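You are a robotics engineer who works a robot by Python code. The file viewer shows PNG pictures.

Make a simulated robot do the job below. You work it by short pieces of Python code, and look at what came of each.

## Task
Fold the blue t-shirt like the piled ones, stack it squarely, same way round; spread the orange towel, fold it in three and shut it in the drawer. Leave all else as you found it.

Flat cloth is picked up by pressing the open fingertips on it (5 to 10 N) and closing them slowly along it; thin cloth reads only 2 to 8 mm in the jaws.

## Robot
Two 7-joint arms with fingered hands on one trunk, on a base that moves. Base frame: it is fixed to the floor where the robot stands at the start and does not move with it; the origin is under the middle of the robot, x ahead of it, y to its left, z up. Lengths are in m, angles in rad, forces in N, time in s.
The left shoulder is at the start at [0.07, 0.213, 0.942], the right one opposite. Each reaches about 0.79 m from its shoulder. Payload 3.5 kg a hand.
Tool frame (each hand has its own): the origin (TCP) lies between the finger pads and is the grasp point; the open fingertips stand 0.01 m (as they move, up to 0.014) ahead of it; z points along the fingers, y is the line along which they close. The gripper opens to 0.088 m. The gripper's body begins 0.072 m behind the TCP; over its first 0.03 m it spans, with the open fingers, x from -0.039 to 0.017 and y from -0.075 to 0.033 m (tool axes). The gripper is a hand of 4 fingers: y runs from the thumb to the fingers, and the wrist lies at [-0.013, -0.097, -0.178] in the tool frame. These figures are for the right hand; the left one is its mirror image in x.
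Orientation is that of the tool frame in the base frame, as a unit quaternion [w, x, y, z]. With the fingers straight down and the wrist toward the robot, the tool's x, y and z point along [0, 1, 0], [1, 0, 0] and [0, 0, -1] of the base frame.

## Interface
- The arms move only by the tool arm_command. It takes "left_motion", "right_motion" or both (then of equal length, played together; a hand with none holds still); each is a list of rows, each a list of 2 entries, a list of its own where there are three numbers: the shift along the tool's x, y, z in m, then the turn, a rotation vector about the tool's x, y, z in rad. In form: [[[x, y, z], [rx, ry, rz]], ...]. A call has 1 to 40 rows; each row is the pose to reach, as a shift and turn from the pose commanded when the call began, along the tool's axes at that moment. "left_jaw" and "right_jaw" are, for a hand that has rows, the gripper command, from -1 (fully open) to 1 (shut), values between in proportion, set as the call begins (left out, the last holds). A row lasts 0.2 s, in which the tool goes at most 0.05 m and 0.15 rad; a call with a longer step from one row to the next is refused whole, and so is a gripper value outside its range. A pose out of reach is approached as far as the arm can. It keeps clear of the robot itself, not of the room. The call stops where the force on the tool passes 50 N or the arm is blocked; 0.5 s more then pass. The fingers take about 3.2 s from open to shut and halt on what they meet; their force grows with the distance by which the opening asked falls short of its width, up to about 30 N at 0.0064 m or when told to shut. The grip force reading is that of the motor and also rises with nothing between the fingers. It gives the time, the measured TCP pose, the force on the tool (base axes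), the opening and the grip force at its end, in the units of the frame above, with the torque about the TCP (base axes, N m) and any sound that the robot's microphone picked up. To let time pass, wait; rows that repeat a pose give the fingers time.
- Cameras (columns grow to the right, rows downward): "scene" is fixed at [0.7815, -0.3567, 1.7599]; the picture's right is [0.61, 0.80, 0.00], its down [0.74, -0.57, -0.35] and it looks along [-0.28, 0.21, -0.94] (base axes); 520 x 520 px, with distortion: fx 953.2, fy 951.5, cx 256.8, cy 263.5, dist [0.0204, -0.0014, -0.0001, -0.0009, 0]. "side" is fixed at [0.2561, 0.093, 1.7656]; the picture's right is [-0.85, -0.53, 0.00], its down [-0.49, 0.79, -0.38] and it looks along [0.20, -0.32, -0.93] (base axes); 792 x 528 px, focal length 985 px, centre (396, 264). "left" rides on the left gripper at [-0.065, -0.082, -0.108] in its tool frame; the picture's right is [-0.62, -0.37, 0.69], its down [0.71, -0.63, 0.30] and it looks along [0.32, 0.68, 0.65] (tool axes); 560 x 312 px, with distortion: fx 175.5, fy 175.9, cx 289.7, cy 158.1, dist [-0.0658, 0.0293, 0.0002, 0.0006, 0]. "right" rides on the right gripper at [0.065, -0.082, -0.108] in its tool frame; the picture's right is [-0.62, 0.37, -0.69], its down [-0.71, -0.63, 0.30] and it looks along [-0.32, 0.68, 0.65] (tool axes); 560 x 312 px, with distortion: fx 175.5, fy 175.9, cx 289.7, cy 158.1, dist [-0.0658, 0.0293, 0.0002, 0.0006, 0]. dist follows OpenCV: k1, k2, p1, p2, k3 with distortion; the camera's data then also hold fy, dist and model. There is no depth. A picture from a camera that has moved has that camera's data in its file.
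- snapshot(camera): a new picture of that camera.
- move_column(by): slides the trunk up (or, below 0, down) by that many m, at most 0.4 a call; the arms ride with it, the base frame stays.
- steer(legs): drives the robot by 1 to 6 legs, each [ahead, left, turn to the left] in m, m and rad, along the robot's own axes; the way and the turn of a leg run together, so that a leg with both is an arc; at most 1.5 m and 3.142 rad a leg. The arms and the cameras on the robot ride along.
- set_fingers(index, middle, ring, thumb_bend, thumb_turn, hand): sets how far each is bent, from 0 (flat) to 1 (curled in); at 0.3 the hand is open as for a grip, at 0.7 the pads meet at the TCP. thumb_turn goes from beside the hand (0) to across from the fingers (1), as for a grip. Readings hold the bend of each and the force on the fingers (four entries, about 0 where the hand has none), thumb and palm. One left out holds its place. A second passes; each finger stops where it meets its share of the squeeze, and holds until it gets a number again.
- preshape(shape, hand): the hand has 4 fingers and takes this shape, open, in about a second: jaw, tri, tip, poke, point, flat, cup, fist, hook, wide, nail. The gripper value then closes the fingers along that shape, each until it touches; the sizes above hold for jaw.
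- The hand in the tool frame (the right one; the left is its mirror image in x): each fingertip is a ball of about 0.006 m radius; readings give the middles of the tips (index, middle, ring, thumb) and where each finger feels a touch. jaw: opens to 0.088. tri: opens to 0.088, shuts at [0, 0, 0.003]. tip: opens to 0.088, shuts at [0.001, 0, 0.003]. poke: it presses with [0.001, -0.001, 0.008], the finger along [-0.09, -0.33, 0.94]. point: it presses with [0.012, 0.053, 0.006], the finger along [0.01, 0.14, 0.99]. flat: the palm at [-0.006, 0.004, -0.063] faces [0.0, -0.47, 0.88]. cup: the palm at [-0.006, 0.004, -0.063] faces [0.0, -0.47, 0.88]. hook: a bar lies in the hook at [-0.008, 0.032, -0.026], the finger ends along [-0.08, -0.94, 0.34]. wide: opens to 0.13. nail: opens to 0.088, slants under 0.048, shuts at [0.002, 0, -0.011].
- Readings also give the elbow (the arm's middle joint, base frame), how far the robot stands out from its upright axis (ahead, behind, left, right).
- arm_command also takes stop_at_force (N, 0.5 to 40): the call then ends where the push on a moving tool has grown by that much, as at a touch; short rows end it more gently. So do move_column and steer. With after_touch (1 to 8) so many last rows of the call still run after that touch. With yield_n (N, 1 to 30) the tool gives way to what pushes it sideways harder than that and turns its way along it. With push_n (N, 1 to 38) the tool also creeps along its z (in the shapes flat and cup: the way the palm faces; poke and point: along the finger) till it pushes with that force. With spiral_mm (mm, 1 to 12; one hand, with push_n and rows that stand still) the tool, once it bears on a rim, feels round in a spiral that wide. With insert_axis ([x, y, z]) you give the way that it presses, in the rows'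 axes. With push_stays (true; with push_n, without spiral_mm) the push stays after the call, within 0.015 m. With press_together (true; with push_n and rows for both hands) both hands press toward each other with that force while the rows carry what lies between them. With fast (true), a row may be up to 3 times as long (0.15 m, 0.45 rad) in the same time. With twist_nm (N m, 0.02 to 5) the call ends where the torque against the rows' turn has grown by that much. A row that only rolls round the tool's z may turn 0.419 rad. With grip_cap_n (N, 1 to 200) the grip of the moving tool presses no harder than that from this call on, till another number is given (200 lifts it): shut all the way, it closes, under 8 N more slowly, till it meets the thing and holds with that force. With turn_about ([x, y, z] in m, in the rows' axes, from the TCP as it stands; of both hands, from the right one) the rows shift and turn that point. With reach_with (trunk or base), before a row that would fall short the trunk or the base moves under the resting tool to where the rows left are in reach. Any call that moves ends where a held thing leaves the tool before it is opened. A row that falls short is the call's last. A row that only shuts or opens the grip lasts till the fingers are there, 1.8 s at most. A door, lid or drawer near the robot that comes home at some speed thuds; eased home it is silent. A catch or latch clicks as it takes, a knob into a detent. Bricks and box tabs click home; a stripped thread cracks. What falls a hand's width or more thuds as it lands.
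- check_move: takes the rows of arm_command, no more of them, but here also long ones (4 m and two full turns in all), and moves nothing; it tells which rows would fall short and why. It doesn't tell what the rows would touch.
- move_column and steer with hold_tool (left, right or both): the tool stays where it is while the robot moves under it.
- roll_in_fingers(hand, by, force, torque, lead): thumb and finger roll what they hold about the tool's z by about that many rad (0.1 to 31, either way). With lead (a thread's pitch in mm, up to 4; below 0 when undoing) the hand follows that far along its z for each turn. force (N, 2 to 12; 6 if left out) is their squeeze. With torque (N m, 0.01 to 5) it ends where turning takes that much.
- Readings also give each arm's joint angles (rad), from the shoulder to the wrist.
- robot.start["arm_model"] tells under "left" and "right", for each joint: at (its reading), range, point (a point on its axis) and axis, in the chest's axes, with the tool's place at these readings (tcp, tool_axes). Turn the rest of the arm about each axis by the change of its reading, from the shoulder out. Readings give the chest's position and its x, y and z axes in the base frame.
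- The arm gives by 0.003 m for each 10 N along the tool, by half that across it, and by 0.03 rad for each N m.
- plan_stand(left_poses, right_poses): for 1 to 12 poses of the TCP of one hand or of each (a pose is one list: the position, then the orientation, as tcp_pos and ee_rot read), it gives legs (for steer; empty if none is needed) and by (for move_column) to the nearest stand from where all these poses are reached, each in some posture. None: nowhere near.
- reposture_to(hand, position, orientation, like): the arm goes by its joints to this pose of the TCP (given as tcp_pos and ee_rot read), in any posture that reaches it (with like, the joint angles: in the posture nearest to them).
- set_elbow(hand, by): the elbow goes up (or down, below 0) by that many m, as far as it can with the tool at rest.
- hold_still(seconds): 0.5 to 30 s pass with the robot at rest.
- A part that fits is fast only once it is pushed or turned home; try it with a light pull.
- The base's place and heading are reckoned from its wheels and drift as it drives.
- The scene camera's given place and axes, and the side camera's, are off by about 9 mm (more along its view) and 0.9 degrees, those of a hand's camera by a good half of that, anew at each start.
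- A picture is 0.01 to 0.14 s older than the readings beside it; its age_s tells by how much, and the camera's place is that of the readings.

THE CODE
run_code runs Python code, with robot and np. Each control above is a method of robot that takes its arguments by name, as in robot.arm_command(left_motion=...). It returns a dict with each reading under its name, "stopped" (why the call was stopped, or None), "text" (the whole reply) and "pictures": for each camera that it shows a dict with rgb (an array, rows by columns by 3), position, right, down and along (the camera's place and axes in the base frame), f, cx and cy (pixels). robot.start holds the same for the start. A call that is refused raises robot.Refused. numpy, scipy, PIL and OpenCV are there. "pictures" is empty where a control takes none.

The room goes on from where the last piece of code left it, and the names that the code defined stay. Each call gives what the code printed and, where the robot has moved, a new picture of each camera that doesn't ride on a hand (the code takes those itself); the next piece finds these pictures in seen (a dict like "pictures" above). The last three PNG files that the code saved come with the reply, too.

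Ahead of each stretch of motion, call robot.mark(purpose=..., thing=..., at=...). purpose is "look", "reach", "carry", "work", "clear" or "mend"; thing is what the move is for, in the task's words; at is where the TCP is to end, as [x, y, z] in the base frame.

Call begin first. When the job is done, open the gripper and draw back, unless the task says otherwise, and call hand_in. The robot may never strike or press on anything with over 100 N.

Request:
begin()

```text
The code runs in /workdir/runs/start0.
t: 0.0
left_tcp_pos: [0.4382, 0.0041, 0.8357]
left_ee_rot: [0.003, 0.706, 0.708, -0.003]
left_force: [0.0, 0.0, 0.0]
left_ft_torque: [0.0, 0.0, 0.0]
left_finger_gap: 0.0877
left_grip_force: 0.0
left_shape: jaw
left_bend: [0.3, 0.3, 0.3, 0.3, 0.97]
left_finger forces: [0.0, 0.0, 0.0, 0.1, 0.1, 0.1]
left_fingertips: [[-0.0056, 0.05, 0.0016], [0.0089, 0.0498, 0.003], [0.0239, 0.0499, 0.0009], [0.0001, -0.05, 0.001]]
left_joint angles: [2.587, 0.054, 1.031, 2.079, 0.944, -0.087, 0.389]
left_elbow: [0.238, 0.204, 1.186]
right_tcp_pos: [0.4102, -0.385, 0.8663]
right_ee_rot: [-0.004, 0.708, 0.706, 0.001]
right_force: [0.0, 0.0, 0.0]
right_ft_torque: [0.0, 0.0, 0.0]
right_finger_gap: 0.0877
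right_grip_force: 0.1
right_shape: jaw
right_bend: [0.3, 0.3, 0.3, 0.3, 0.97]
right_finger forces: [0.0, 0.0, 0.0, 0.0, 0.1, 0.0]
right_fingertips: [[0.005, 0.049, 0.002], [-0.0085, 0.0505, 0.0036], [-0.023, 0.0495, -0.0002], [-0.0003, -0.0497, 0.0016]]
right_joint angles: [2.648, -0.141, -1.148, 2.154, -1.049, -0.171, -0.389]
right_elbow: [0.2209, -0.198, 1.1972]
trunk travel left (down, up): [-0.506, 0.334]
robot x, y, heading: [0.0036, -0.0015, -0.0]
stands out: [0.5, 0.26, 0.28, 0.44]
chest position: [0.002, -0.0009, 0.9423]
chest axes: [[1.0, 0.0, -0.0025], [0.0, 1.0, 0.0009], [0.0025, -0.0009, 1.0]]
at 0 s; pictures: scene, side
```

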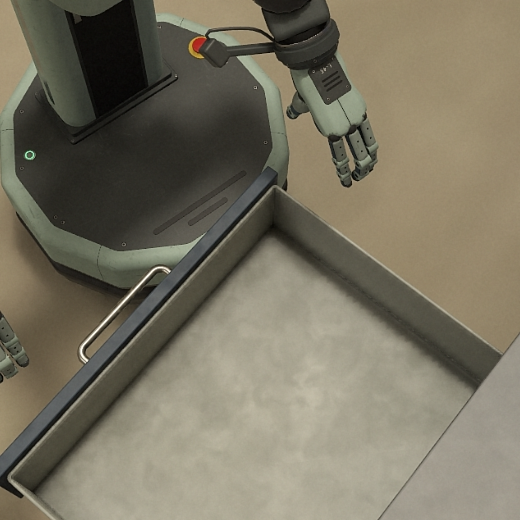

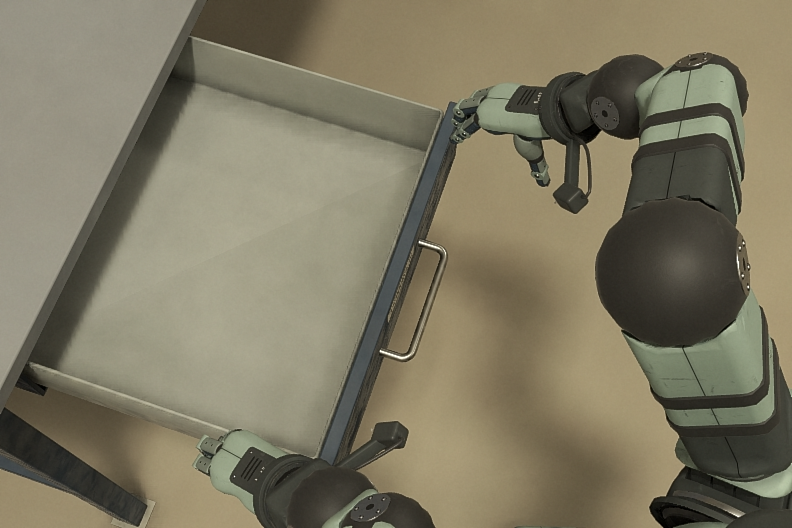

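```python
import numpy as np, cv2
from PIL import Image
print(robot.start.keys())
for k,v in robot.start.items():
    if k not in('pictures','text'): print(k,v)
for c in ['left','right']:
    r=robot.snapshot(camera=c)
    p=r['pictures'][c]
    print({k:v for k,v in p.items() if k!='rgb'})
    Image.fromarray(p['rgb']).resize((1120,624),Image.LANCZOS).save(c+'.png')
print({k:v for k,v in robot.start['pictures']['scene'].items() if k!='rgb'})
print({k:v for k,v in robot.start['pictures']['side'].items() if k!='rgb'})
```

```text
dict_keys(['stopped', 'text', 't', 'left_tcp_pos', 'left_ee_rot', 'left_force', 'left_ft_torque', 'left_finger_gap', 'left_grip_force', 'left_shape', 'left_bend', 'left_finger forces', 'left_fingertips', 'left_joint angles', 'left_elbow', 'right_tcp_pos', 'right_ee_rot', 'right_force', 'right_ft_torque', 'right_finger_gap', 'right_grip_force', 'right_shape', 'right_bend', 'right_finger forces', 'right_fingertips', 'right_joint angles', 'right_elbow', 'trunk travel left (down, up)', 'robot x, y, heading', 'stands out', 'chest position', 'chest axes', 'pictures', 'arm_model'])
stopped None
t 0.0
left_tcp_pos [0.4382, 0.0041, 0.8357]
left_ee_rot [0.003, 0.706, 0.708, -0.003]
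left_force [0.0, 0.0, 0.0]
left_ft_torque [0.0, 0.0, 0.0]
left_finger_gap 0.0877
left_grip_force 0.0
left_shape jaw
left_bend [0.3, 0.3, 0.3, 0.3, 0.97]
left_finger forces [0.0, 0.0, 0.0, 0.1, 0.1, 0.1]
left_fingertips [[-0.0056, 0.05, 0.0016], [0.0089, 0.0498, 0.003], [0.0239, 0.0499, 0.0009], [0.0001, -0.05, 0.001]]
left_joint angles [2.587, 0.054, 1.031, 2.079, 0.944, -0.087, 0.389]
left_elbow [0.238, 0.204, 1.186]
right_tcp_pos [0.4102, -0.385, 0.8663]
right_ee_rot [-0.004, 0.708, 0.706, 0.001]
right_force [0.0, 0.0, 0.0]
right_ft_torque [0.0, 0.0, 0.0]
right_finger_gap 0.0877
right_grip_force 0.1
right_shape jaw
right_bend [0.3, 0.3, 0.3, 0.3, 0.97]
right_finger forces [0.0, 0.0, 0.0, 0.0, 0.1, 0.0]
right_fingertips [[0.005, 0.049, 0.002], [-0.0085, 0.0505, 0.0036], [-0.023, 0.0495, -0.0002], [-0.0003, -0.0497, 0.0016]]
right_joint angles [2.648, -0.141, -1.148, 2.154, -1.049, -0.171, -0.389]
right_elbow [0.2209, -0.198, 1.1972]
trunk travel left (down, up) [-0.506, 0.334]
robot x, y, heading [0.0036, -0.0015, -0.0]
stands out [0.5, 0.26, 0.28, 0.44]
chest position [0.002, -0.0009, 0.9423]
chest axes [[1.0, 0.0, -0.0025], [0.0, 1.0, 0.0009], [0.0025, -0.0009, 1.0]]
arm_model {'left': {'at': [2.58745, 0.05393, 1.03114, 2.07921, 0.94457, -0.08639, 0.38938], 'range': [[-1.15192, 2.96706], [-0.40143, 2.56563], [-2.56563, 2.56563], [0.03491, 2.51327], [-1.46608, 1.46608], [-2.00713, 2.00713], [-3.00197, 3.00197]], 'point': [[0.0677, 0.1463, 0.0002], [0.0677, 0.2137, 0.0001], [0.114, 0.2186, 0.0754], [0.2355, 0.2051, 0.2444], [0.2881, 0.0227, 0.1266], [0.3364, 0.0198, 0.0728], [0.3697, 0.0195, 0.0291]], 'axis': [[0.0, -1.0, 0.0009], [-0.8517, 0.0005, 0.5241], [-0.5233, -0.0546, -0.8504], [0.7161, 0.5126, -0.4737], [0.682, -0.3694, 0.6313], [-0.2993, -0.9285, -0.2199], [-0.606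, 0.0069, 0.7954]], 'slides': [False, False, False, False, False, False, False], 'tcp': [0.4342, 0.0056, -0.1043], 'tool_axes': [[-0.0028, 0.9999, -0.0109], [1.0, 0.0029, 0.0052], [0.0052, -0.0109, -0.9999]]}, 'right': {'at': [2.64714, -0.14085, -1.14895, 2.15443, -1.04824, -0.17174, -0.38956], 'range': [[-1.15192, 2.96706], [-0.40143, 2.56563], [-2.56563, 2.56563], [0.03491, 2.51327], [-1.46608, 1.46608], [-2.00713, 2.00713], [-3.00197, 3.00197]], 'point': [[0.0677, -0.1445, 0.0005], [0.0677, -0.212, 0.0005], [0.1091, -0.1995, 0.0778], [0.2178, -0.1965, 0.2557], [0.2567, -0.3918, 0.1542], [0.3087, -0.3964, 0.1043], [0.3419, -0.3963, 0.0604]], 'axis': [[0.0, -1.0, 0.0009], [0.8814, -0.0004, -0.4723], [0.4676, 0.1412, 0.8726], [0.777, 0.4049, -0.482], [-0.6224, 0.3799, -0.6843], [-0.3064, -0.9228, -0.2336], [0.6032, 0.0016, -0.7976]], 'slides': [False, False, False, False, False, False, False], 'tcp': [0.406, -0.3833, -0.0733], 'tool_axes': [[0.0038, 1.0, 0.005], [1.0, -0.0038, 0.0018], [0.0018, 0.0049, -1.0]]}}
{'position': array([ 0.356 , -0.0602,  0.9449]), 'right': array([-0.3661, -0.6275, -0.6873]), 'down': array([-0.6321,  0.7096, -0.3113]), 'along': array([ 0.683 ,  0.3204, -0.6564]), 'f': 175.5, 'cx': 289.7, 'cy': 158.1, 'fy': 175.9, 'dist': array([-0.0658,  0.0293,  0.0002,  0.0006,  0.    ]), 'model': 'radial', 'age_s': 0.028}
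{'position': array([ 0.3288, -0.3195,  0.9757]), 'right': array([ 0.3682, -0.6259,  0.6876]), 'down': array([-0.6337, -0.71  , -0.3069]), 'along': array([ 0.6803, -0.3227, -0.658 ]), 'f': 175.5, 'cx': 289.7, 'cy': 158.1, 'fy': 175.9, 'dist': array([-0.0658,  0.0293,  0.0002,  0.0006,  0.    ]), 'model': 'radial', 'age_s': 0.02}
{'position': array([ 0.7815, -0.3567,  1.7599]), 'right': array([0.6051, 0.7962, 0.    ]), 'down': array([ 0.7449, -0.5662, -0.3529]), 'along': array([-0.281 ,  0.2135, -0.9357]), 'f': 953.2, 'cx': 256.8, 'cy': 263.5, 'fy': 951.5, 'dist': array([ 0.0204, -0.0014, -0.0001, -0.0009,  0.    ]), 'model': 'radial', 'age_s': 0.062}
{'position': array([0.2561, 0.093 , 1.7656]), 'right': array([-0.851 , -0.5252,  0.    ]), 'down': array([-0.4864,  0.7881, -0.3774]), 'along': array([ 0.1982, -0.3211, -0.9261]), 'f': 985.3, 'cx': 396.0, 'cy': 264.0, 'age_s': 0.062}
at 0 s; pictures: left.png, right.png
```

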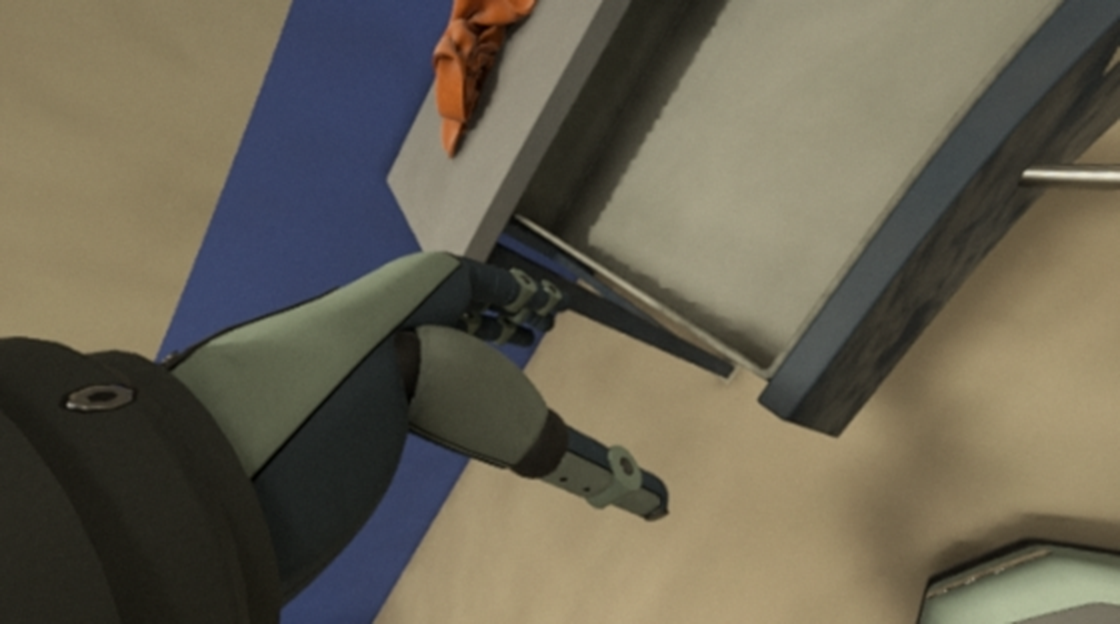

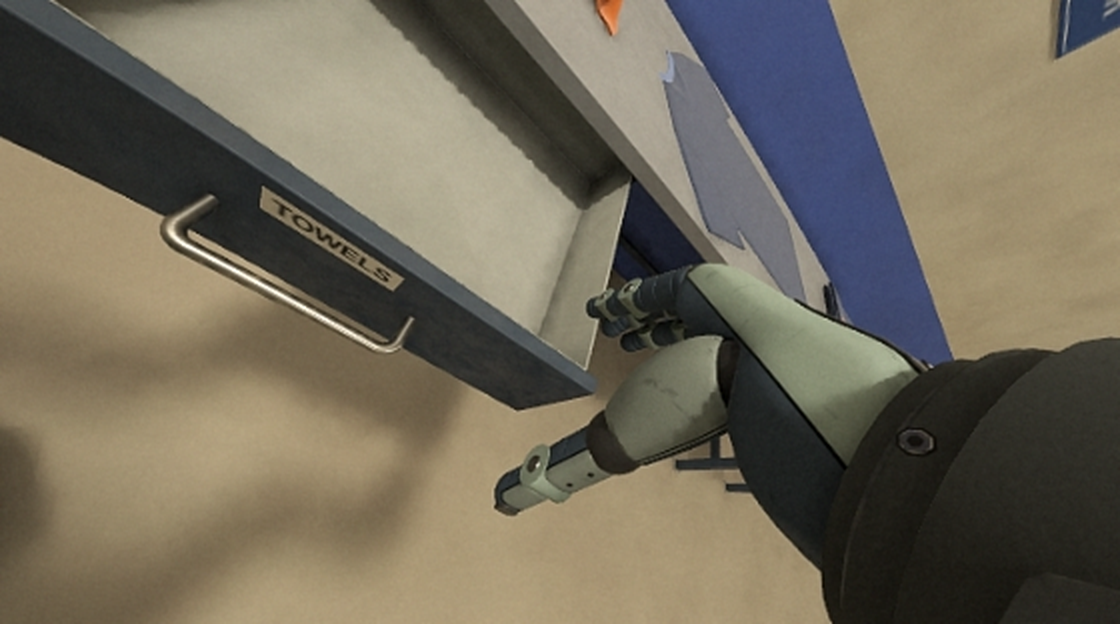

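```python
from scipy.spatial.transform import Rotation as Rot
def ray(p,u,v):
    K=np.array([[p['f'],0,p['cx']],[0,p.get('fy',p['f']),p['cy']],[0,0,1.]])
    d=np.array(p.get('dist',np.zeros(5)),float)
    n=cv2.undistortPointsIter(np.array([[[u,v]]],float),K,d,None,None,(3,100,1e-9))[0,0]
    r=n[0]*np.array(p['right'])+n[1]*np.array(p['down'])+np.array(p['along'])
    return np.array(p['position'],float),r/np.linalg.norm(r)
def onz(p,u,v,z):
    o,r=ray(p,u,v); return o+r*(z-o[2])/r[2]
def tri(*obs):
    A=np.zeros((3,3));b=np.zeros(3);rs=[]
    for p,u,v in obs:
        o,r=ray(p,u,v);M=np.eye(3)-np.outer(r,r);A+=M;b+=M@o;rs.append((o,M))
    x=np.linalg.solve(A,b)
    return x,[round(float(np.linalg.norm(M@(x-o))),4) for o,M in rs]
def proj(p,X):
    X=np.atleast_2d(X)-np.array(p['position'])
    c=np.stack([X@np.array(p['right']),X@np.array(p['down']),X@np.array(p['along'])],1)
    z=np.maximum(c[:,2],1e-6)
    x=c[:,0]/z;y=c[:,1]/z
    k1,k2,p1,p2,k3=np.array(p.get('dist',np.zeros(5)),float)
    r2=x*x+y*y;g=1+k1*r2+k2*r2*r2+k3*r2**3
    xd=x*g+2*p1*x*y+p2*(r2+2*x*x);yd=y*g+p1*(r2+2*y*y)+2*p2*x*y
    uv=np.stack([p['f']*xd+p['cx'],p.get('fy',p['f'])*yd+p['cy']],1)
    uv[c[:,2]<0.01]=-1e4
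    return uv
np.set_printoptions(precision=4,suppress=True)
S0=robot.start['pictures']['scene'];D0=robot.start['pictures']['side']
L0=robot.snapshot(camera='left')['pictures']['left'];R0=robot.snapshot(camera='right')['pictures']['right']
Image.fromarray(S0['rgb']).resize((1040,1040),Image.LANCZOS).save('a.png')
Image.fromarray(D0['rgb']).resize((1584,1056),Image.LANCZOS).save('b.png')
print('handle L',tri((S0,166,269),(D0,407,358)))
print('handle R',tri((S0,81,354),(D0,444,251)))
print('inner right front top',tri((S0,9,478),(D0,443,112)))
for z in (0.66,0.7,0.74,0.78):
    print(z,onz(S0,520,335,z),onz(S0,380,519,z),onz(D0,207,0,z),onz(D0,0,410,z))
```

```text
handle L (array([ 0.4083, -0.1959,  0.6937]), [0.0105, 0.0105])
handle R (array([ 0.4377, -0.3322,  0.6974]), [0.0132, 0.0132])
inner right front top (array([ 0.5213, -0.4658,  0.7503]), [0.0131, 0.0131])
0.66 [0.715  0.0899 0.66  ] [ 0.7782 -0.1811  0.66  ] [ 0.9151 -0.4853  0.66  ] [0.7832 0.1006 0.66  ]
0.7 [0.7174 0.0736 0.7   ] [ 0.7783 -0.1875  0.7   ] [ 0.8913 -0.4644  0.7   ] [0.7641 0.1003 0.7   ]
0.74 [0.7199 0.0574 0.74  ] [ 0.7784 -0.1939  0.74  ] [ 0.8675 -0.4435  0.74  ] [0.745  0.1001 0.74  ]
0.78 [0.7223 0.0411 0.78  ] [ 0.7785 -0.2002  0.78  ] [ 0.8436 -0.4225  0.78  ] [0.726  0.0998 0.78  ]
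at 0 s; pictures: a.png, b.png
```

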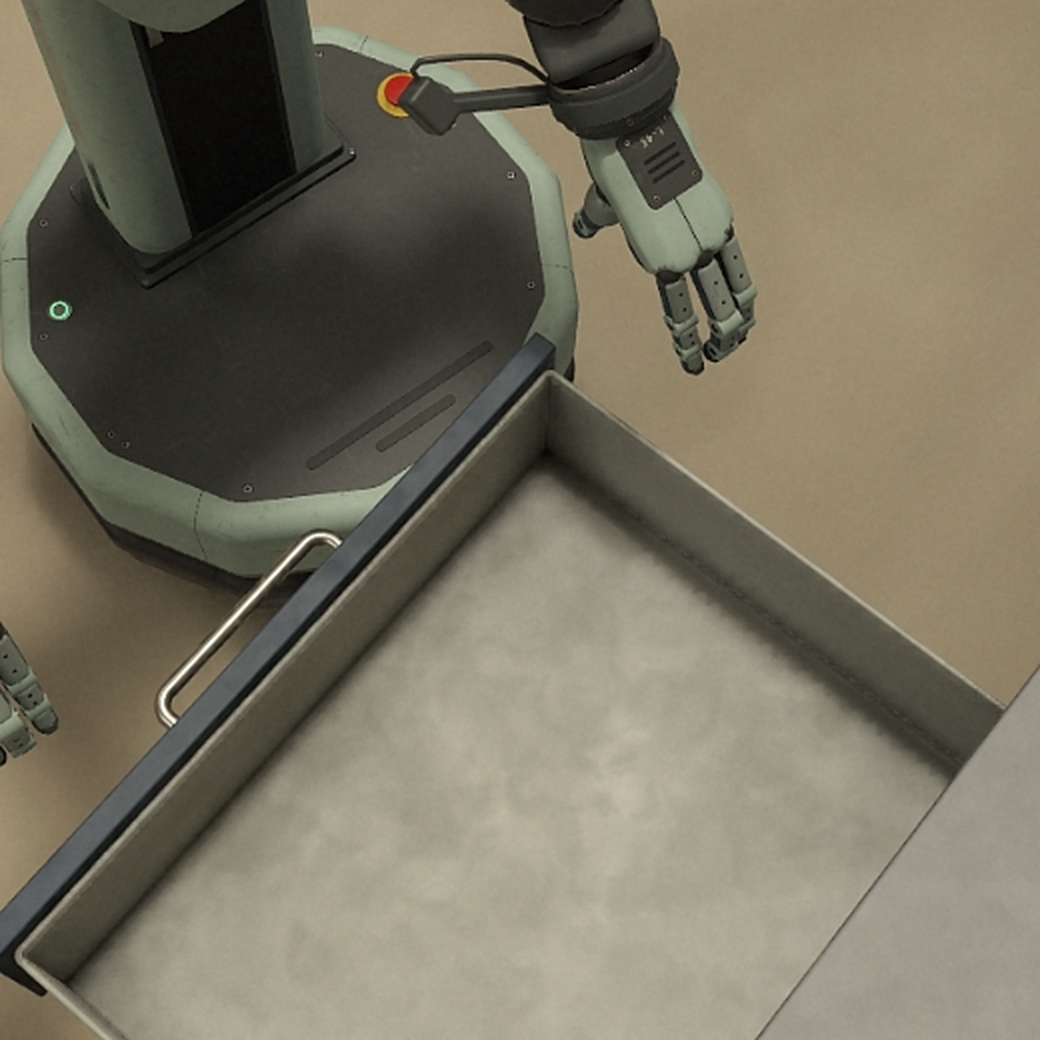

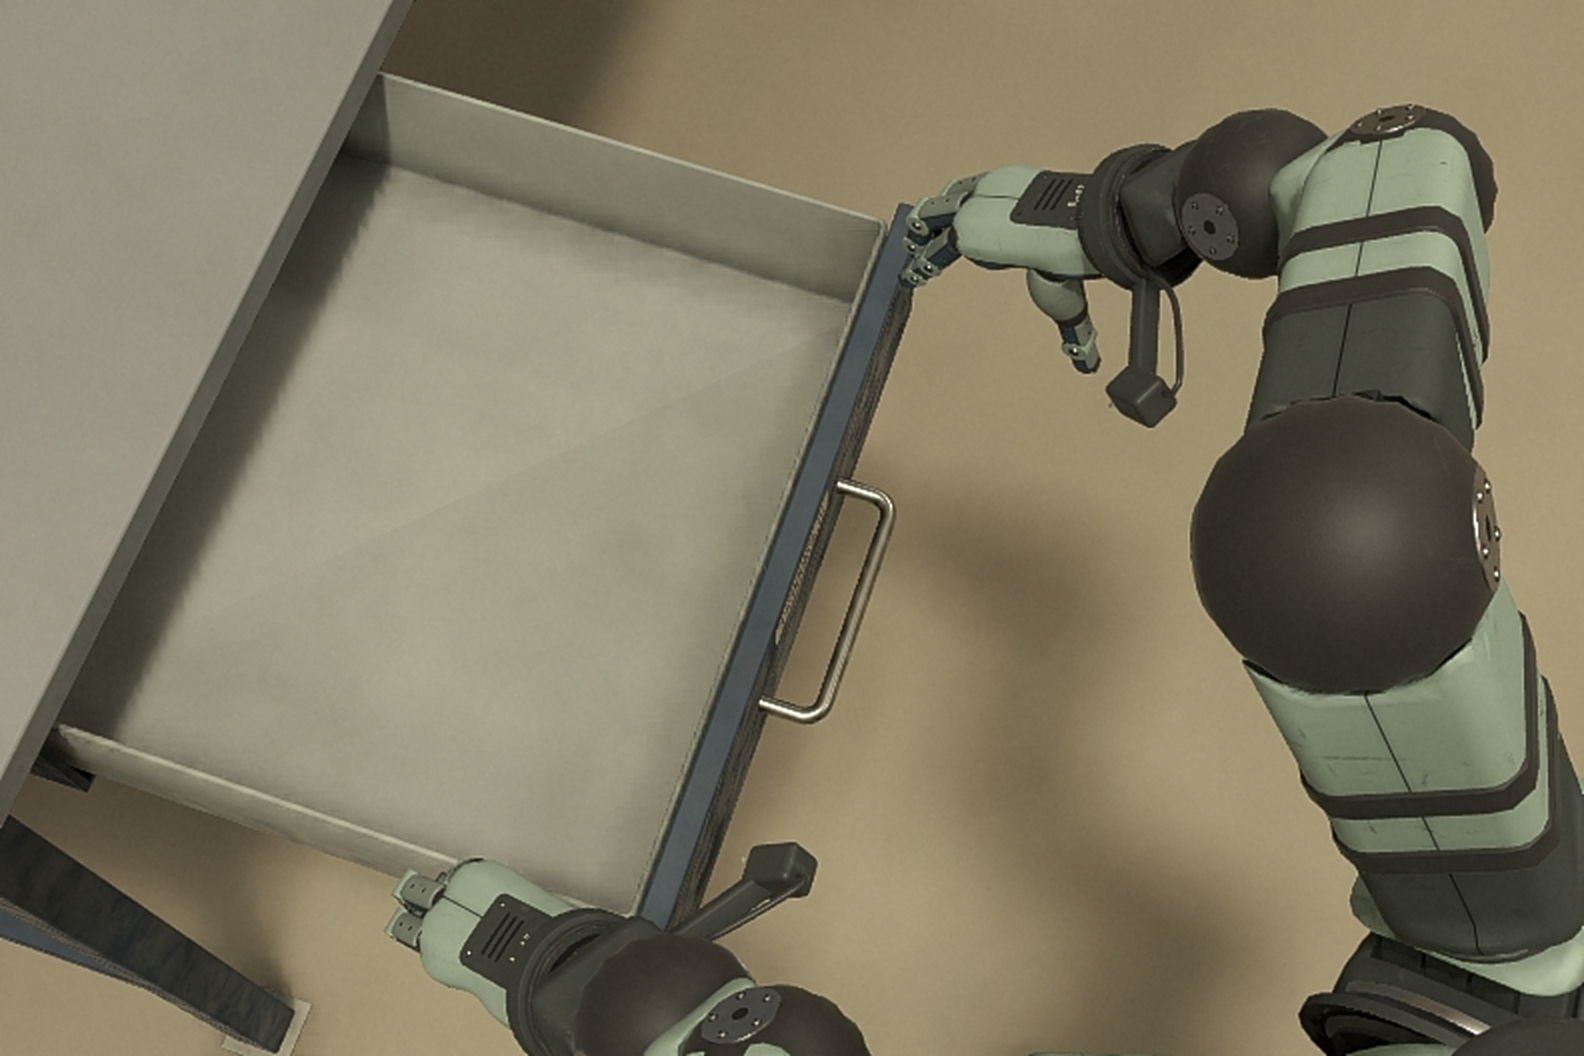

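```python
def up(p,name,s=3,box=None):
    im=Image.fromarray(p['rgb'])
    if box: im=im.crop(box)
    im.resize((int(im.width*s),int(im.height*s)),Image.BICUBIC).save(name)
for z in (0.72,0.74,0.76,0.78,0.80):
    print(z)
    for nm,p,a,b in [('scene',S0,(520,332),(378,520)),('side',D0,(197,0),(0,393)),('left',L0,(301,0),(231,127)),('right',R0,(255,0),(370,134))]:
        A=onz(p,*a,z);B=onz(p,*b,z)
        d=(A-B)/np.linalg.norm(A-B); 
        if d[1]<0:d=-d
        t=(-0.2-A[1])/d[1]
        print('  ',nm,A[:2],B[:2],'ang',round(np.degrees(np.arctan2(-d[0],d[1])),1),'x at y=-0.2',round((A+t*d)[0],3))
def ortho(p,z,x0,x1,y0,y1,res=0.002,T=None):
    xs=np.arange(x1,x0,-res);ys=np.arange(y1,y0,-res)
    X,Y=np.meshgrid(xs,ys,indexing='ij')
    P=np.stack([X.ravel(),Y.ravel(),np.full(X.size,z)],1)
    if T is not None: P=T(P)
    uv=proj(p,P).astype(np.float32)
    return cv2.remap(p['rgb'],uv[:,0].reshape(X.shape),uv[:,1].reshape(X.shape),cv2.INTER_CUBIC)
a=ortho(L0,0.76,0.3,2.0,-1.9,0.5,0.003);b=ortho(R0,0.76,0.3,2.0,-1.9,0.5,0.003)
Image.fromarray(np.vstack([a,b])).save('a.png')
up(R0,'b.png',5,(260,0,480,200))
```

```text
0.72
   scene [0.716  0.0679] [ 0.7778 -0.193 ] ang 13.3 x at y=-0.2 0.78
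   side [ 0.8903 -0.4472] [0.7669 0.0857] ang 13.0 x at y=-0.2 0.833
   left [ 1.0375 -0.2691] [0.9169 0.1873] ang 14.8 x at y=-0.2 1.019
   right [ 0.9246 -0.0861] [ 1.1383 -0.7628] ang 17.5 x at y=-0.2 0.961
0.74
   scene [0.7173 0.0598] [ 0.7779 -0.1962] ang 13.3 x at y=-0.2 0.779
   side [ 0.8782 -0.4368] [0.7571 0.0858] ang 13.0 x at y=-0.2 0.823
   left [ 0.9769 -0.2505] [0.867  0.1652] ang 14.8 x at y=-0.2 0.964
   right [ 0.878  -0.1044] [ 1.075  -0.7281] ang 17.5 x at y=-0.2 0.908
0.76
   scene [0.7186 0.0516] [ 0.778  -0.1993] ang 13.3 x at y=-0.2 0.778
   side [ 0.8661 -0.4265] [0.7473 0.086 ] ang 13.0 x at y=-0.2 0.814
   left [ 0.9163 -0.2319] [0.8171 0.1432] ang 14.8 x at y=-0.2 0.908
   right [ 0.8314 -0.1226] [ 1.0117 -0.6935] ang 17.5 x at y=-0.2 0.856
0.78
   scene [0.7198 0.0434] [ 0.7781 -0.2025] ang 13.3 x at y=-0.2 0.777
   side [ 0.8539 -0.4162] [0.7376 0.0861] ang 13.0 x at y=-0.2 0.804
   left [ 0.8557 -0.2134] [0.7673 0.1212] ang 14.8 x at y=-0.2 0.852
   right [ 0.7848 -0.1409] [ 0.9483 -0.6588] ang 17.5 x at y=-0.2 0.803
0.8
   scene [0.7211 0.0353] [ 0.7781 -0.2056] ang 13.3 x at y=-0.2 0.777
   side [ 0.8418 -0.4058] [0.7278 0.0862] ang 13.0 x at y=-0.2 0.794
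   left [ 0.7951 -0.1948] [0.7174 0.0992] ang 14.8 x at y=-0.2 0.796
   right [ 0.7382 -0.1591] [ 0.885  -0.6241] ang 17.5 x at y=-0.2 0.751
at 0 s; pictures: a.png, b.png
```

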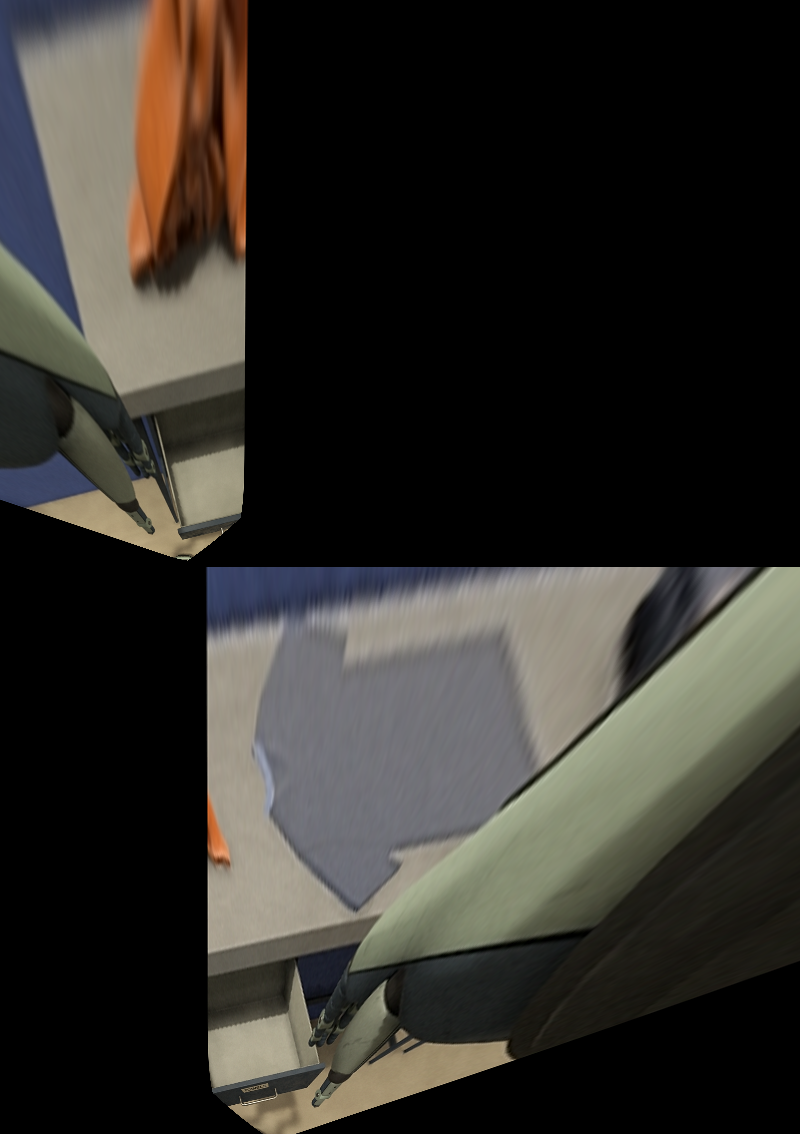

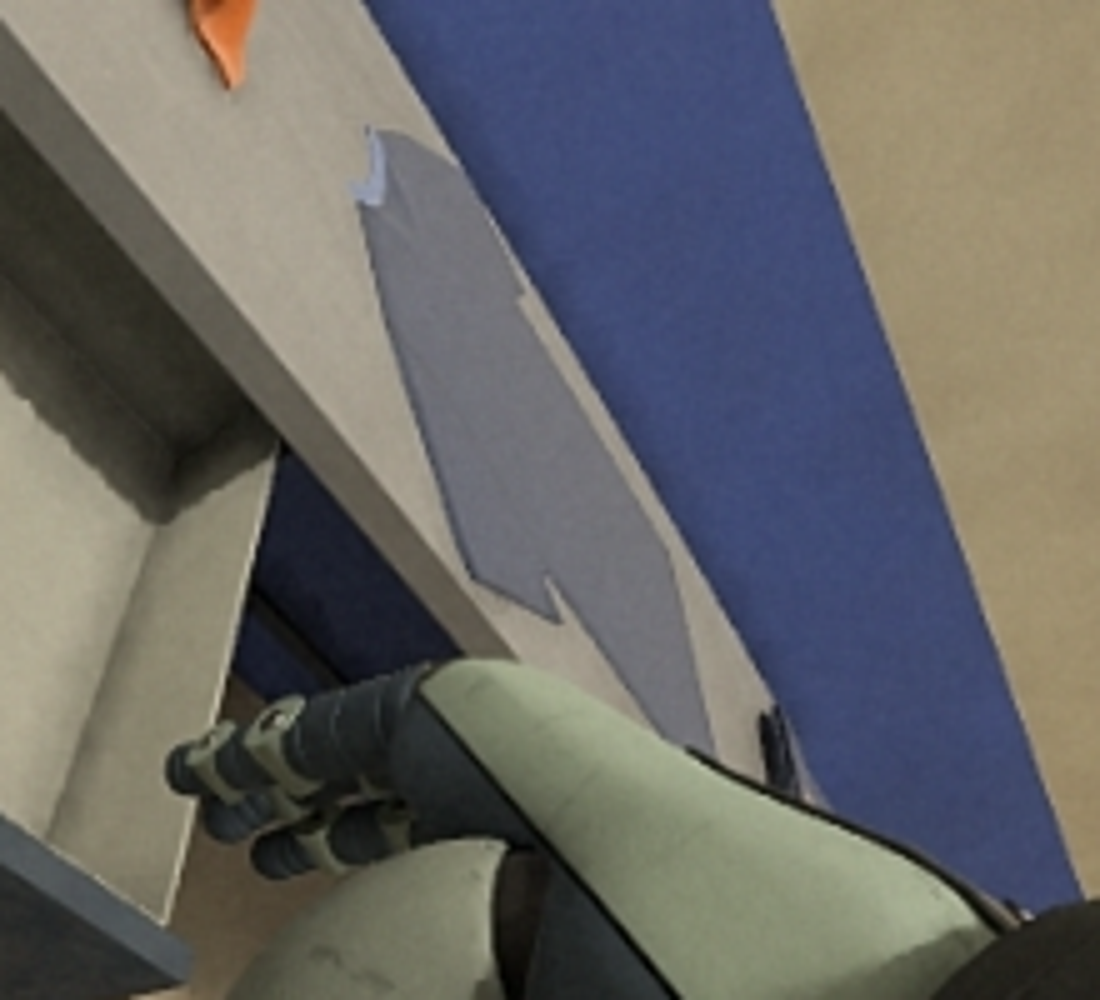

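```python
TH=np.radians(13.3); O=np.array([0.785,-0.2,0.0])
def setframe(th,o):
    global TH,O,RT
    TH=th;O=np.array(o,float);RT=Rot.from_euler('z',TH).as_matrix()
setframe(TH,O)
def W(P): return np.asarray(P,float)@RT.T+O     # table -> base
def Tb(P): return (np.asarray(P,float)-O)@RT    # base -> table
def grid(im,x0,x1,y0,y1,res,step=0.1):
    im=np.ascontiguousarray(im).copy(); ov=im.copy()
    for x in np.arange(np.ceil(x0/step)*step,x1,step):
        r=int(round((x1-x)/res));cv2.line(ov,(0,r),(im.shape[1],r),(255,255,0),1)
    for y in np.arange(np.ceil(y0/step)*step,y1,step):
        c=int(round((y1-y)/res));cv2.line(ov,(c,0),(c,im.shape[0]),(255,255,0),1)
    im=cv2.addWeighted(im,0.8,ov,0.2,0)
    for x in np.arange(np.ceil(x0/step)*step,x1,step):
        r=int(round((x1-x)/res));cv2.putText(im,'%.2f'%x,(2,r-2),0,0.4,(255,255,0),1)
    for y in np.arange(np.ceil(y0/step)*step,y1,step):
        c=int(round((y1-y)/res));cv2.putText(im,'%.2f'%y,(c+2,12),0,0.4,(255,255,0),1)
    return im
def top(p,x0,x1,y0,y1,res=0.002,z=0.795,step=0.1):
    return grid(ortho(p,z,x0,x1,y0,y1,res,W),x0,x1,y0,y1,res,step)
Image.fromarray(np.vstack([top(L0,-0.1,0.9,-1.7,0.6),top(R0,-0.1,0.9,-1.7,0.6)])).save('a.png')
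print('robot in table frame',Tb([0,0,0]))
for nm,p,uv,z in [('front L',S0,(271,167),0.75),('front R',D0,(450,102),0.75),('handle',S0,(80,350),0.7),('handle',S0,(160,268),0.7),('foot',D0,(135,515),0.0)]:
    print(nm,Tb(onz(p,*uv,z)))
print(Tb(onz(R0,338,233,0)),Tb(onz(R0,363,245,0)),Tb(onz(R0,358,225,0)))
up(R0,'b.png',8,(300,190,400,270))
```

```text
robot in table frame [-0.7179  0.3752  0.    ]
front L [-0.346   0.2468  0.75  ]
front R [-0.3121 -0.2042  0.75  ]
handle [-0.3826 -0.0541  0.7   ]
handle [-0.3786  0.0795  0.7   ]
foot [0.0639 0.3193 0.    ]
[ 0.0347 -1.478   0.    ] [ 0.0642 -1.969   0.    ] [ 0.2457 -1.8594  0.    ]
at 0 s; pictures: a.png, b.png
```

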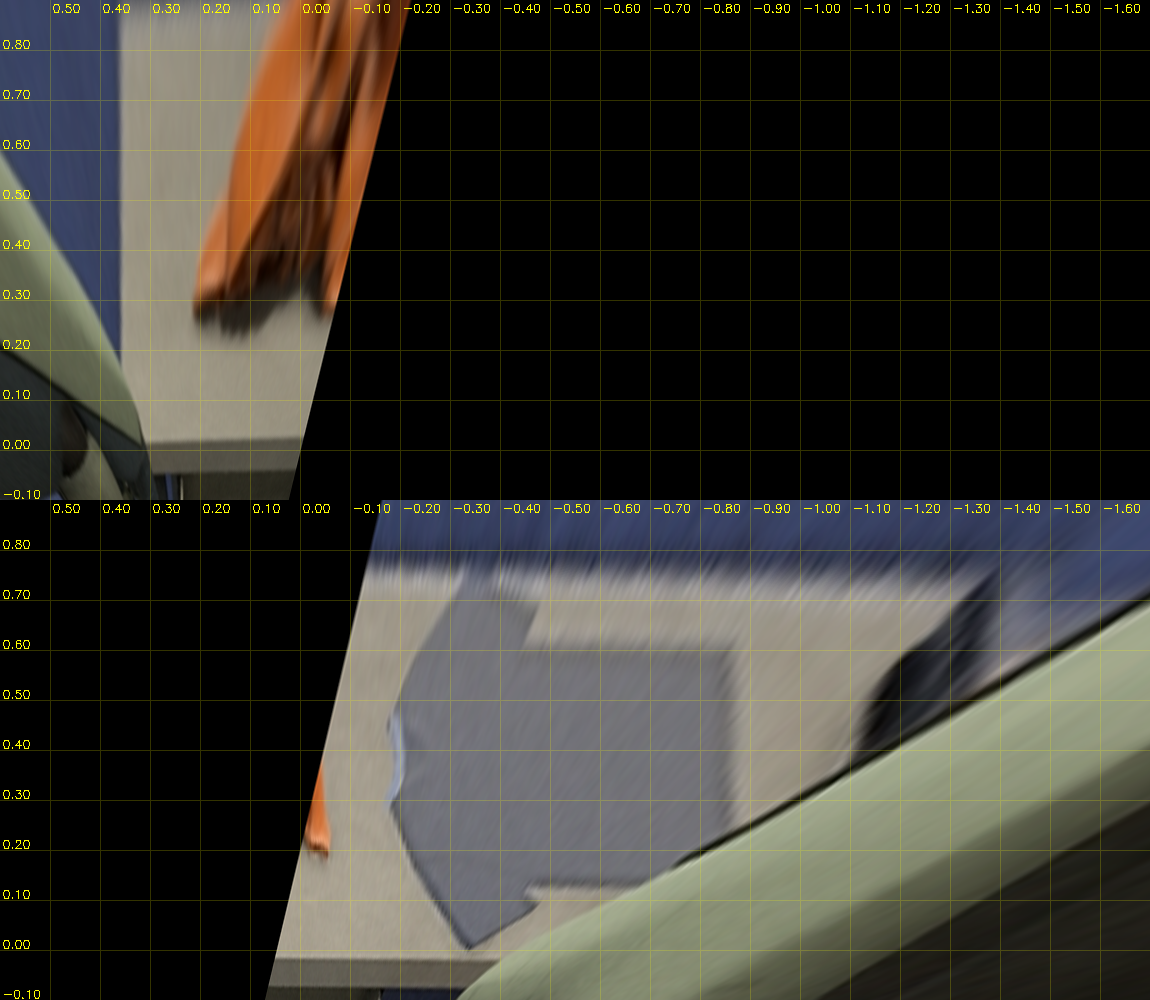

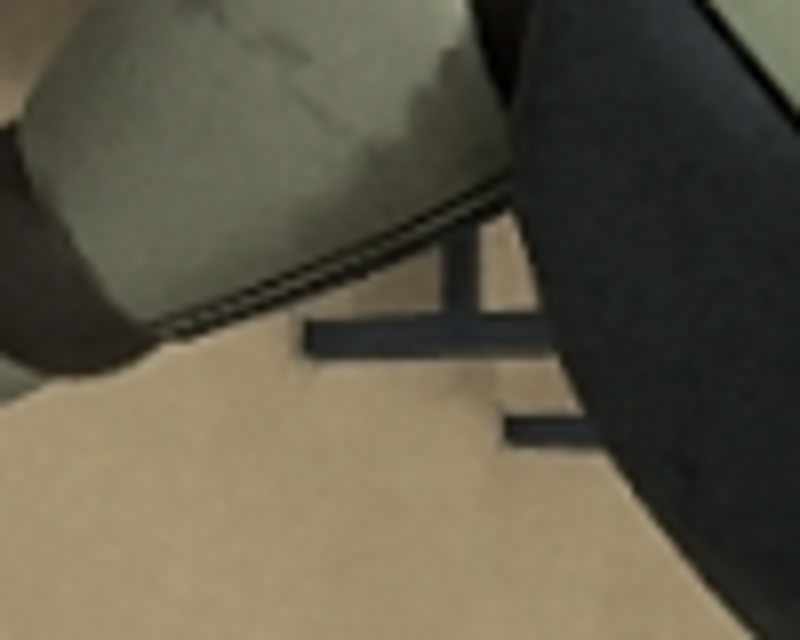

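```python
from scipy.optimize import least_squares
AM=robot.start['arm_model']
def fk(h,q,allp=False):
    m=AM[h];R=np.eye(3);t=np.zeros(3);pts=[]
    for i in range(7):
        a=np.array(m['axis'][i]);a=a/np.linalg.norm(a);p=np.array(m['point'][i])
        pts.append(R@p+t)
        Ri=Rot.from_rotvec(a*(q[i]-m['at'][i])).as_matrix()
        t=R@(p-Ri@p)+t;R=R@Ri
    P=R@np.array(m['tcp'])+t;Rm=R@np.array(m['tool_axes']).T
    return (P,Rm,pts) if allp else (P,Rm)
def ik(h,P,Rm,q0=None,margin=0.05):
    m=AM[h];rg=np.array(m['range']);lo=rg[:,0]+margin;hi=rg[:,1]-margin
    q0=np.clip(np.array(m['at'] if q0 is None else q0),lo+1e-4,hi-1e-4)
    def f(q):
        p,r=fk(h,q);return np.r_[p-P,0.2*Rot.from_matrix(r@Rm.T).as_rotvec(),0.002*(q-q0)]
    s=least_squares(f,q0,bounds=(lo,hi),max_nfev=60)
    return s.x,np.linalg.norm(s.fun[:3]),np.linalg.norm(s.fun[3:6])/0.2
DOWN=np.array([[0,1,0],[1,0,0],[0,0,-1.]]).T
def ori(yaw=0,pitch=0,roll=0):
    # degrees; yaw about vertical; pitch>0 fingers lean toward tool +y ; roll about the horizontal closing line
    return Rot.from_euler('z',yaw,degrees=True).as_matrix()@Rot.from_euler('y',-pitch,degrees=True).as_matrix()@Rot.from_euler('x',roll,degrees=True).as_matrix()@DOWN
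for ch in (1.0,1.1,1.2,1.27):
    for y in (-0.1,-0.3):
        out=[]
        for x in np.arange(0.2,0.85,0.05):
            q,e,er=ik('right',np.array([x,y,0.805-ch]),ori())
            out.append('%.2f%s'%(x,'+' if e<0.003 and er<0.02 else '-'))
        print(ch,y,' '.join(out))
print(robot.plan_stand.__doc__, robot.steer.__doc__)
```

```text
1.0 -0.1 0.20- 0.25- 0.30- 0.35- 0.40+ 0.45+ 0.50+ 0.55+ 0.60+ 0.65+ 0.70+ 0.75+ 0.80-
1.0 -0.3 0.20- 0.25- 0.30- 0.35- 0.40+ 0.45+ 0.50+ 0.55+ 0.60+ 0.65+ 0.70+ 0.75+ 0.80-
1.1 -0.1 0.20- 0.25- 0.30- 0.35- 0.40+ 0.45+ 0.50+ 0.55+ 0.60+ 0.65+ 0.70+ 0.75- 0.80-
1.1 -0.3 0.20- 0.25- 0.30- 0.35- 0.40+ 0.45+ 0.50+ 0.55+ 0.60+ 0.65+ 0.70+ 0.75- 0.80-
1.2 -0.1 0.20- 0.25+ 0.30+ 0.35+ 0.40+ 0.45+ 0.50+ 0.55+ 0.60+ 0.65+ 0.70+ 0.75- 0.80-
1.2 -0.3 0.20- 0.25+ 0.30+ 0.35+ 0.40+ 0.45+ 0.50+ 0.55+ 0.60+ 0.65+ 0.70+ 0.75- 0.80-
1.27 -0.1 0.20+ 0.25+ 0.30+ 0.35+ 0.40+ 0.45+ 0.50+ 0.55+ 0.60+ 0.65+ 0.70- 0.75- 0.80-
1.27 -0.3 0.20+ 0.25+ 0.30+ 0.35+ 0.40+ 0.45+ 0.50+ 0.55+ 0.60+ 0.65+ 0.70- 0.75- 0.80-
None None
at 0 s; pictures: none, as the robot has not moved
```

```python
ST=robot.start
def upd(r,show=True):
    global ST
    ST=r
    if show: stat(r)
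    return r
def pose(h,r=None):
    r=r or ST;q=r[h+'_ee_rot']
    return np.array(r[h+'_tcp_pos']),Rot.from_quat([q[1],q[2],q[3],q[0]]).as_matrix()
def base():
    x,y,a=ST['robot x, y, heading'];return Tb([x,y,0])[:2],a-TH
def stat(r):
    print('t',r['t'],'stopped',r['stopped'],'base',base()[0],round(np.degrees(base()[1]),1),'chest z',r['chest position'][2])
    for h in('left','right'):
        P,R=pose(h,r)
        print(' ',h,Tb(P),'F',r[h+'_force'],'gap',r[h+'_finger_gap'],'gf',r[h+'_grip_force'],'ff',r[h+'_finger forces'],'q',np.round(r[h+'_joint angles'],2))
    for k in r:
        if 'sound' in k: print(k,r[k])
def legs_to(pts):
    # pts: (u,v,heading deg) in table frame
    p,a=base();L=[]
    for u,v,hd in pts:
        d=np.array([u,v])-p;dth=np.radians(hd)-a
        c,s=np.cos(a),np.sin(a);dl=np.array([c*d[0]+s*d[1],-s*d[0]+c*d[1]])
        if abs(dth)>1e-4:
            M=np.array([[np.sin(dth),-(1-np.cos(dth))],[1-np.cos(dth),np.sin(dth)]])/dth
            dl=np.linalg.solve(M,dl)
        L.append([float(dl[0]),float(dl[1]),float(dth)]);p=np.array([u,v]);a=np.radians(hd)
    return L
def snap(c): return robot.snapshot(camera=c)['pictures'][c]
robot.mark(purpose='reach',thing='blue t-shirt',at=W([0.0,-0.6,1.1]).tolist())
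upd(robot.move_column(by=0.26))
L=legs_to([(-0.64,-0.42,0),(-0.42,-0.58,0)]);print(L)
upd(robot.steer(legs=L))
L1=snap('left');R1=snap('right')
Image.fromarray(np.vstack([L1['rgb'],R1['rgb']])).resize((1120,1248),Image.BICUBIC).save('a.png')
Image.fromarray(np.vstack([top(L1,-0.1,0.9,-1.7,0.4),top(R1,-0.1,0.9,-1.7,0.4)])).save('b.png')
```

```text
t 3.8 stopped None base [-0.7148  0.3729] -13.3 chest z 1.2017
  left [-0.2908  0.2781  1.095 ] F [0.0, -0.1, 0.0] gap 0.0877 gf 0.0 ff [0.1, 0.1, 0.1, 0.0, 0.0, 0.0] q [ 2.59  0.05  1.03  2.08  0.95 -0.09  0.39]
  right [-0.407  -0.0944  1.125 ] F [-0.2, 0.3, 0.1] gap 0.0877 gf 0.1 ff [0.0, 0.0, 0.1, 0.1, 0.0, 0.0] q [ 2.65 -0.14 -1.15  2.15 -1.05 -0.17 -0.39]
[[0.1664727621228693, -0.780694174471446, 0.23212879051524585], [0.22000000000000003, -0.15999999999999998, 0.0]]
t 10.7 stopped None base [-0.4289 -0.6169] 1.1 chest z 1.2018
  left [ 0.0094 -0.6021  1.0959] F [-0.1, -0.4, -0.1] gap 0.0877 gf 0.1 ff [0.0, 0.0, 0.1, 0.0, 0.0, 0.0] q [ 2.59  0.06  1.03  2.08  0.95 -0.09  0.39]
  right [-0.0113 -0.9917  1.1263] F [-0.2, 0.5, 0.0] gap 0.0877 gf 0.0 ff [0.1, 0.0, 0.0, 0.1, 0.0, 0.0] q [ 2.65 -0.14 -1.15  2.15 -1.05 -0.18 -0.39]
at 11 s; pictures: scene, side, a.png, b.png
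```

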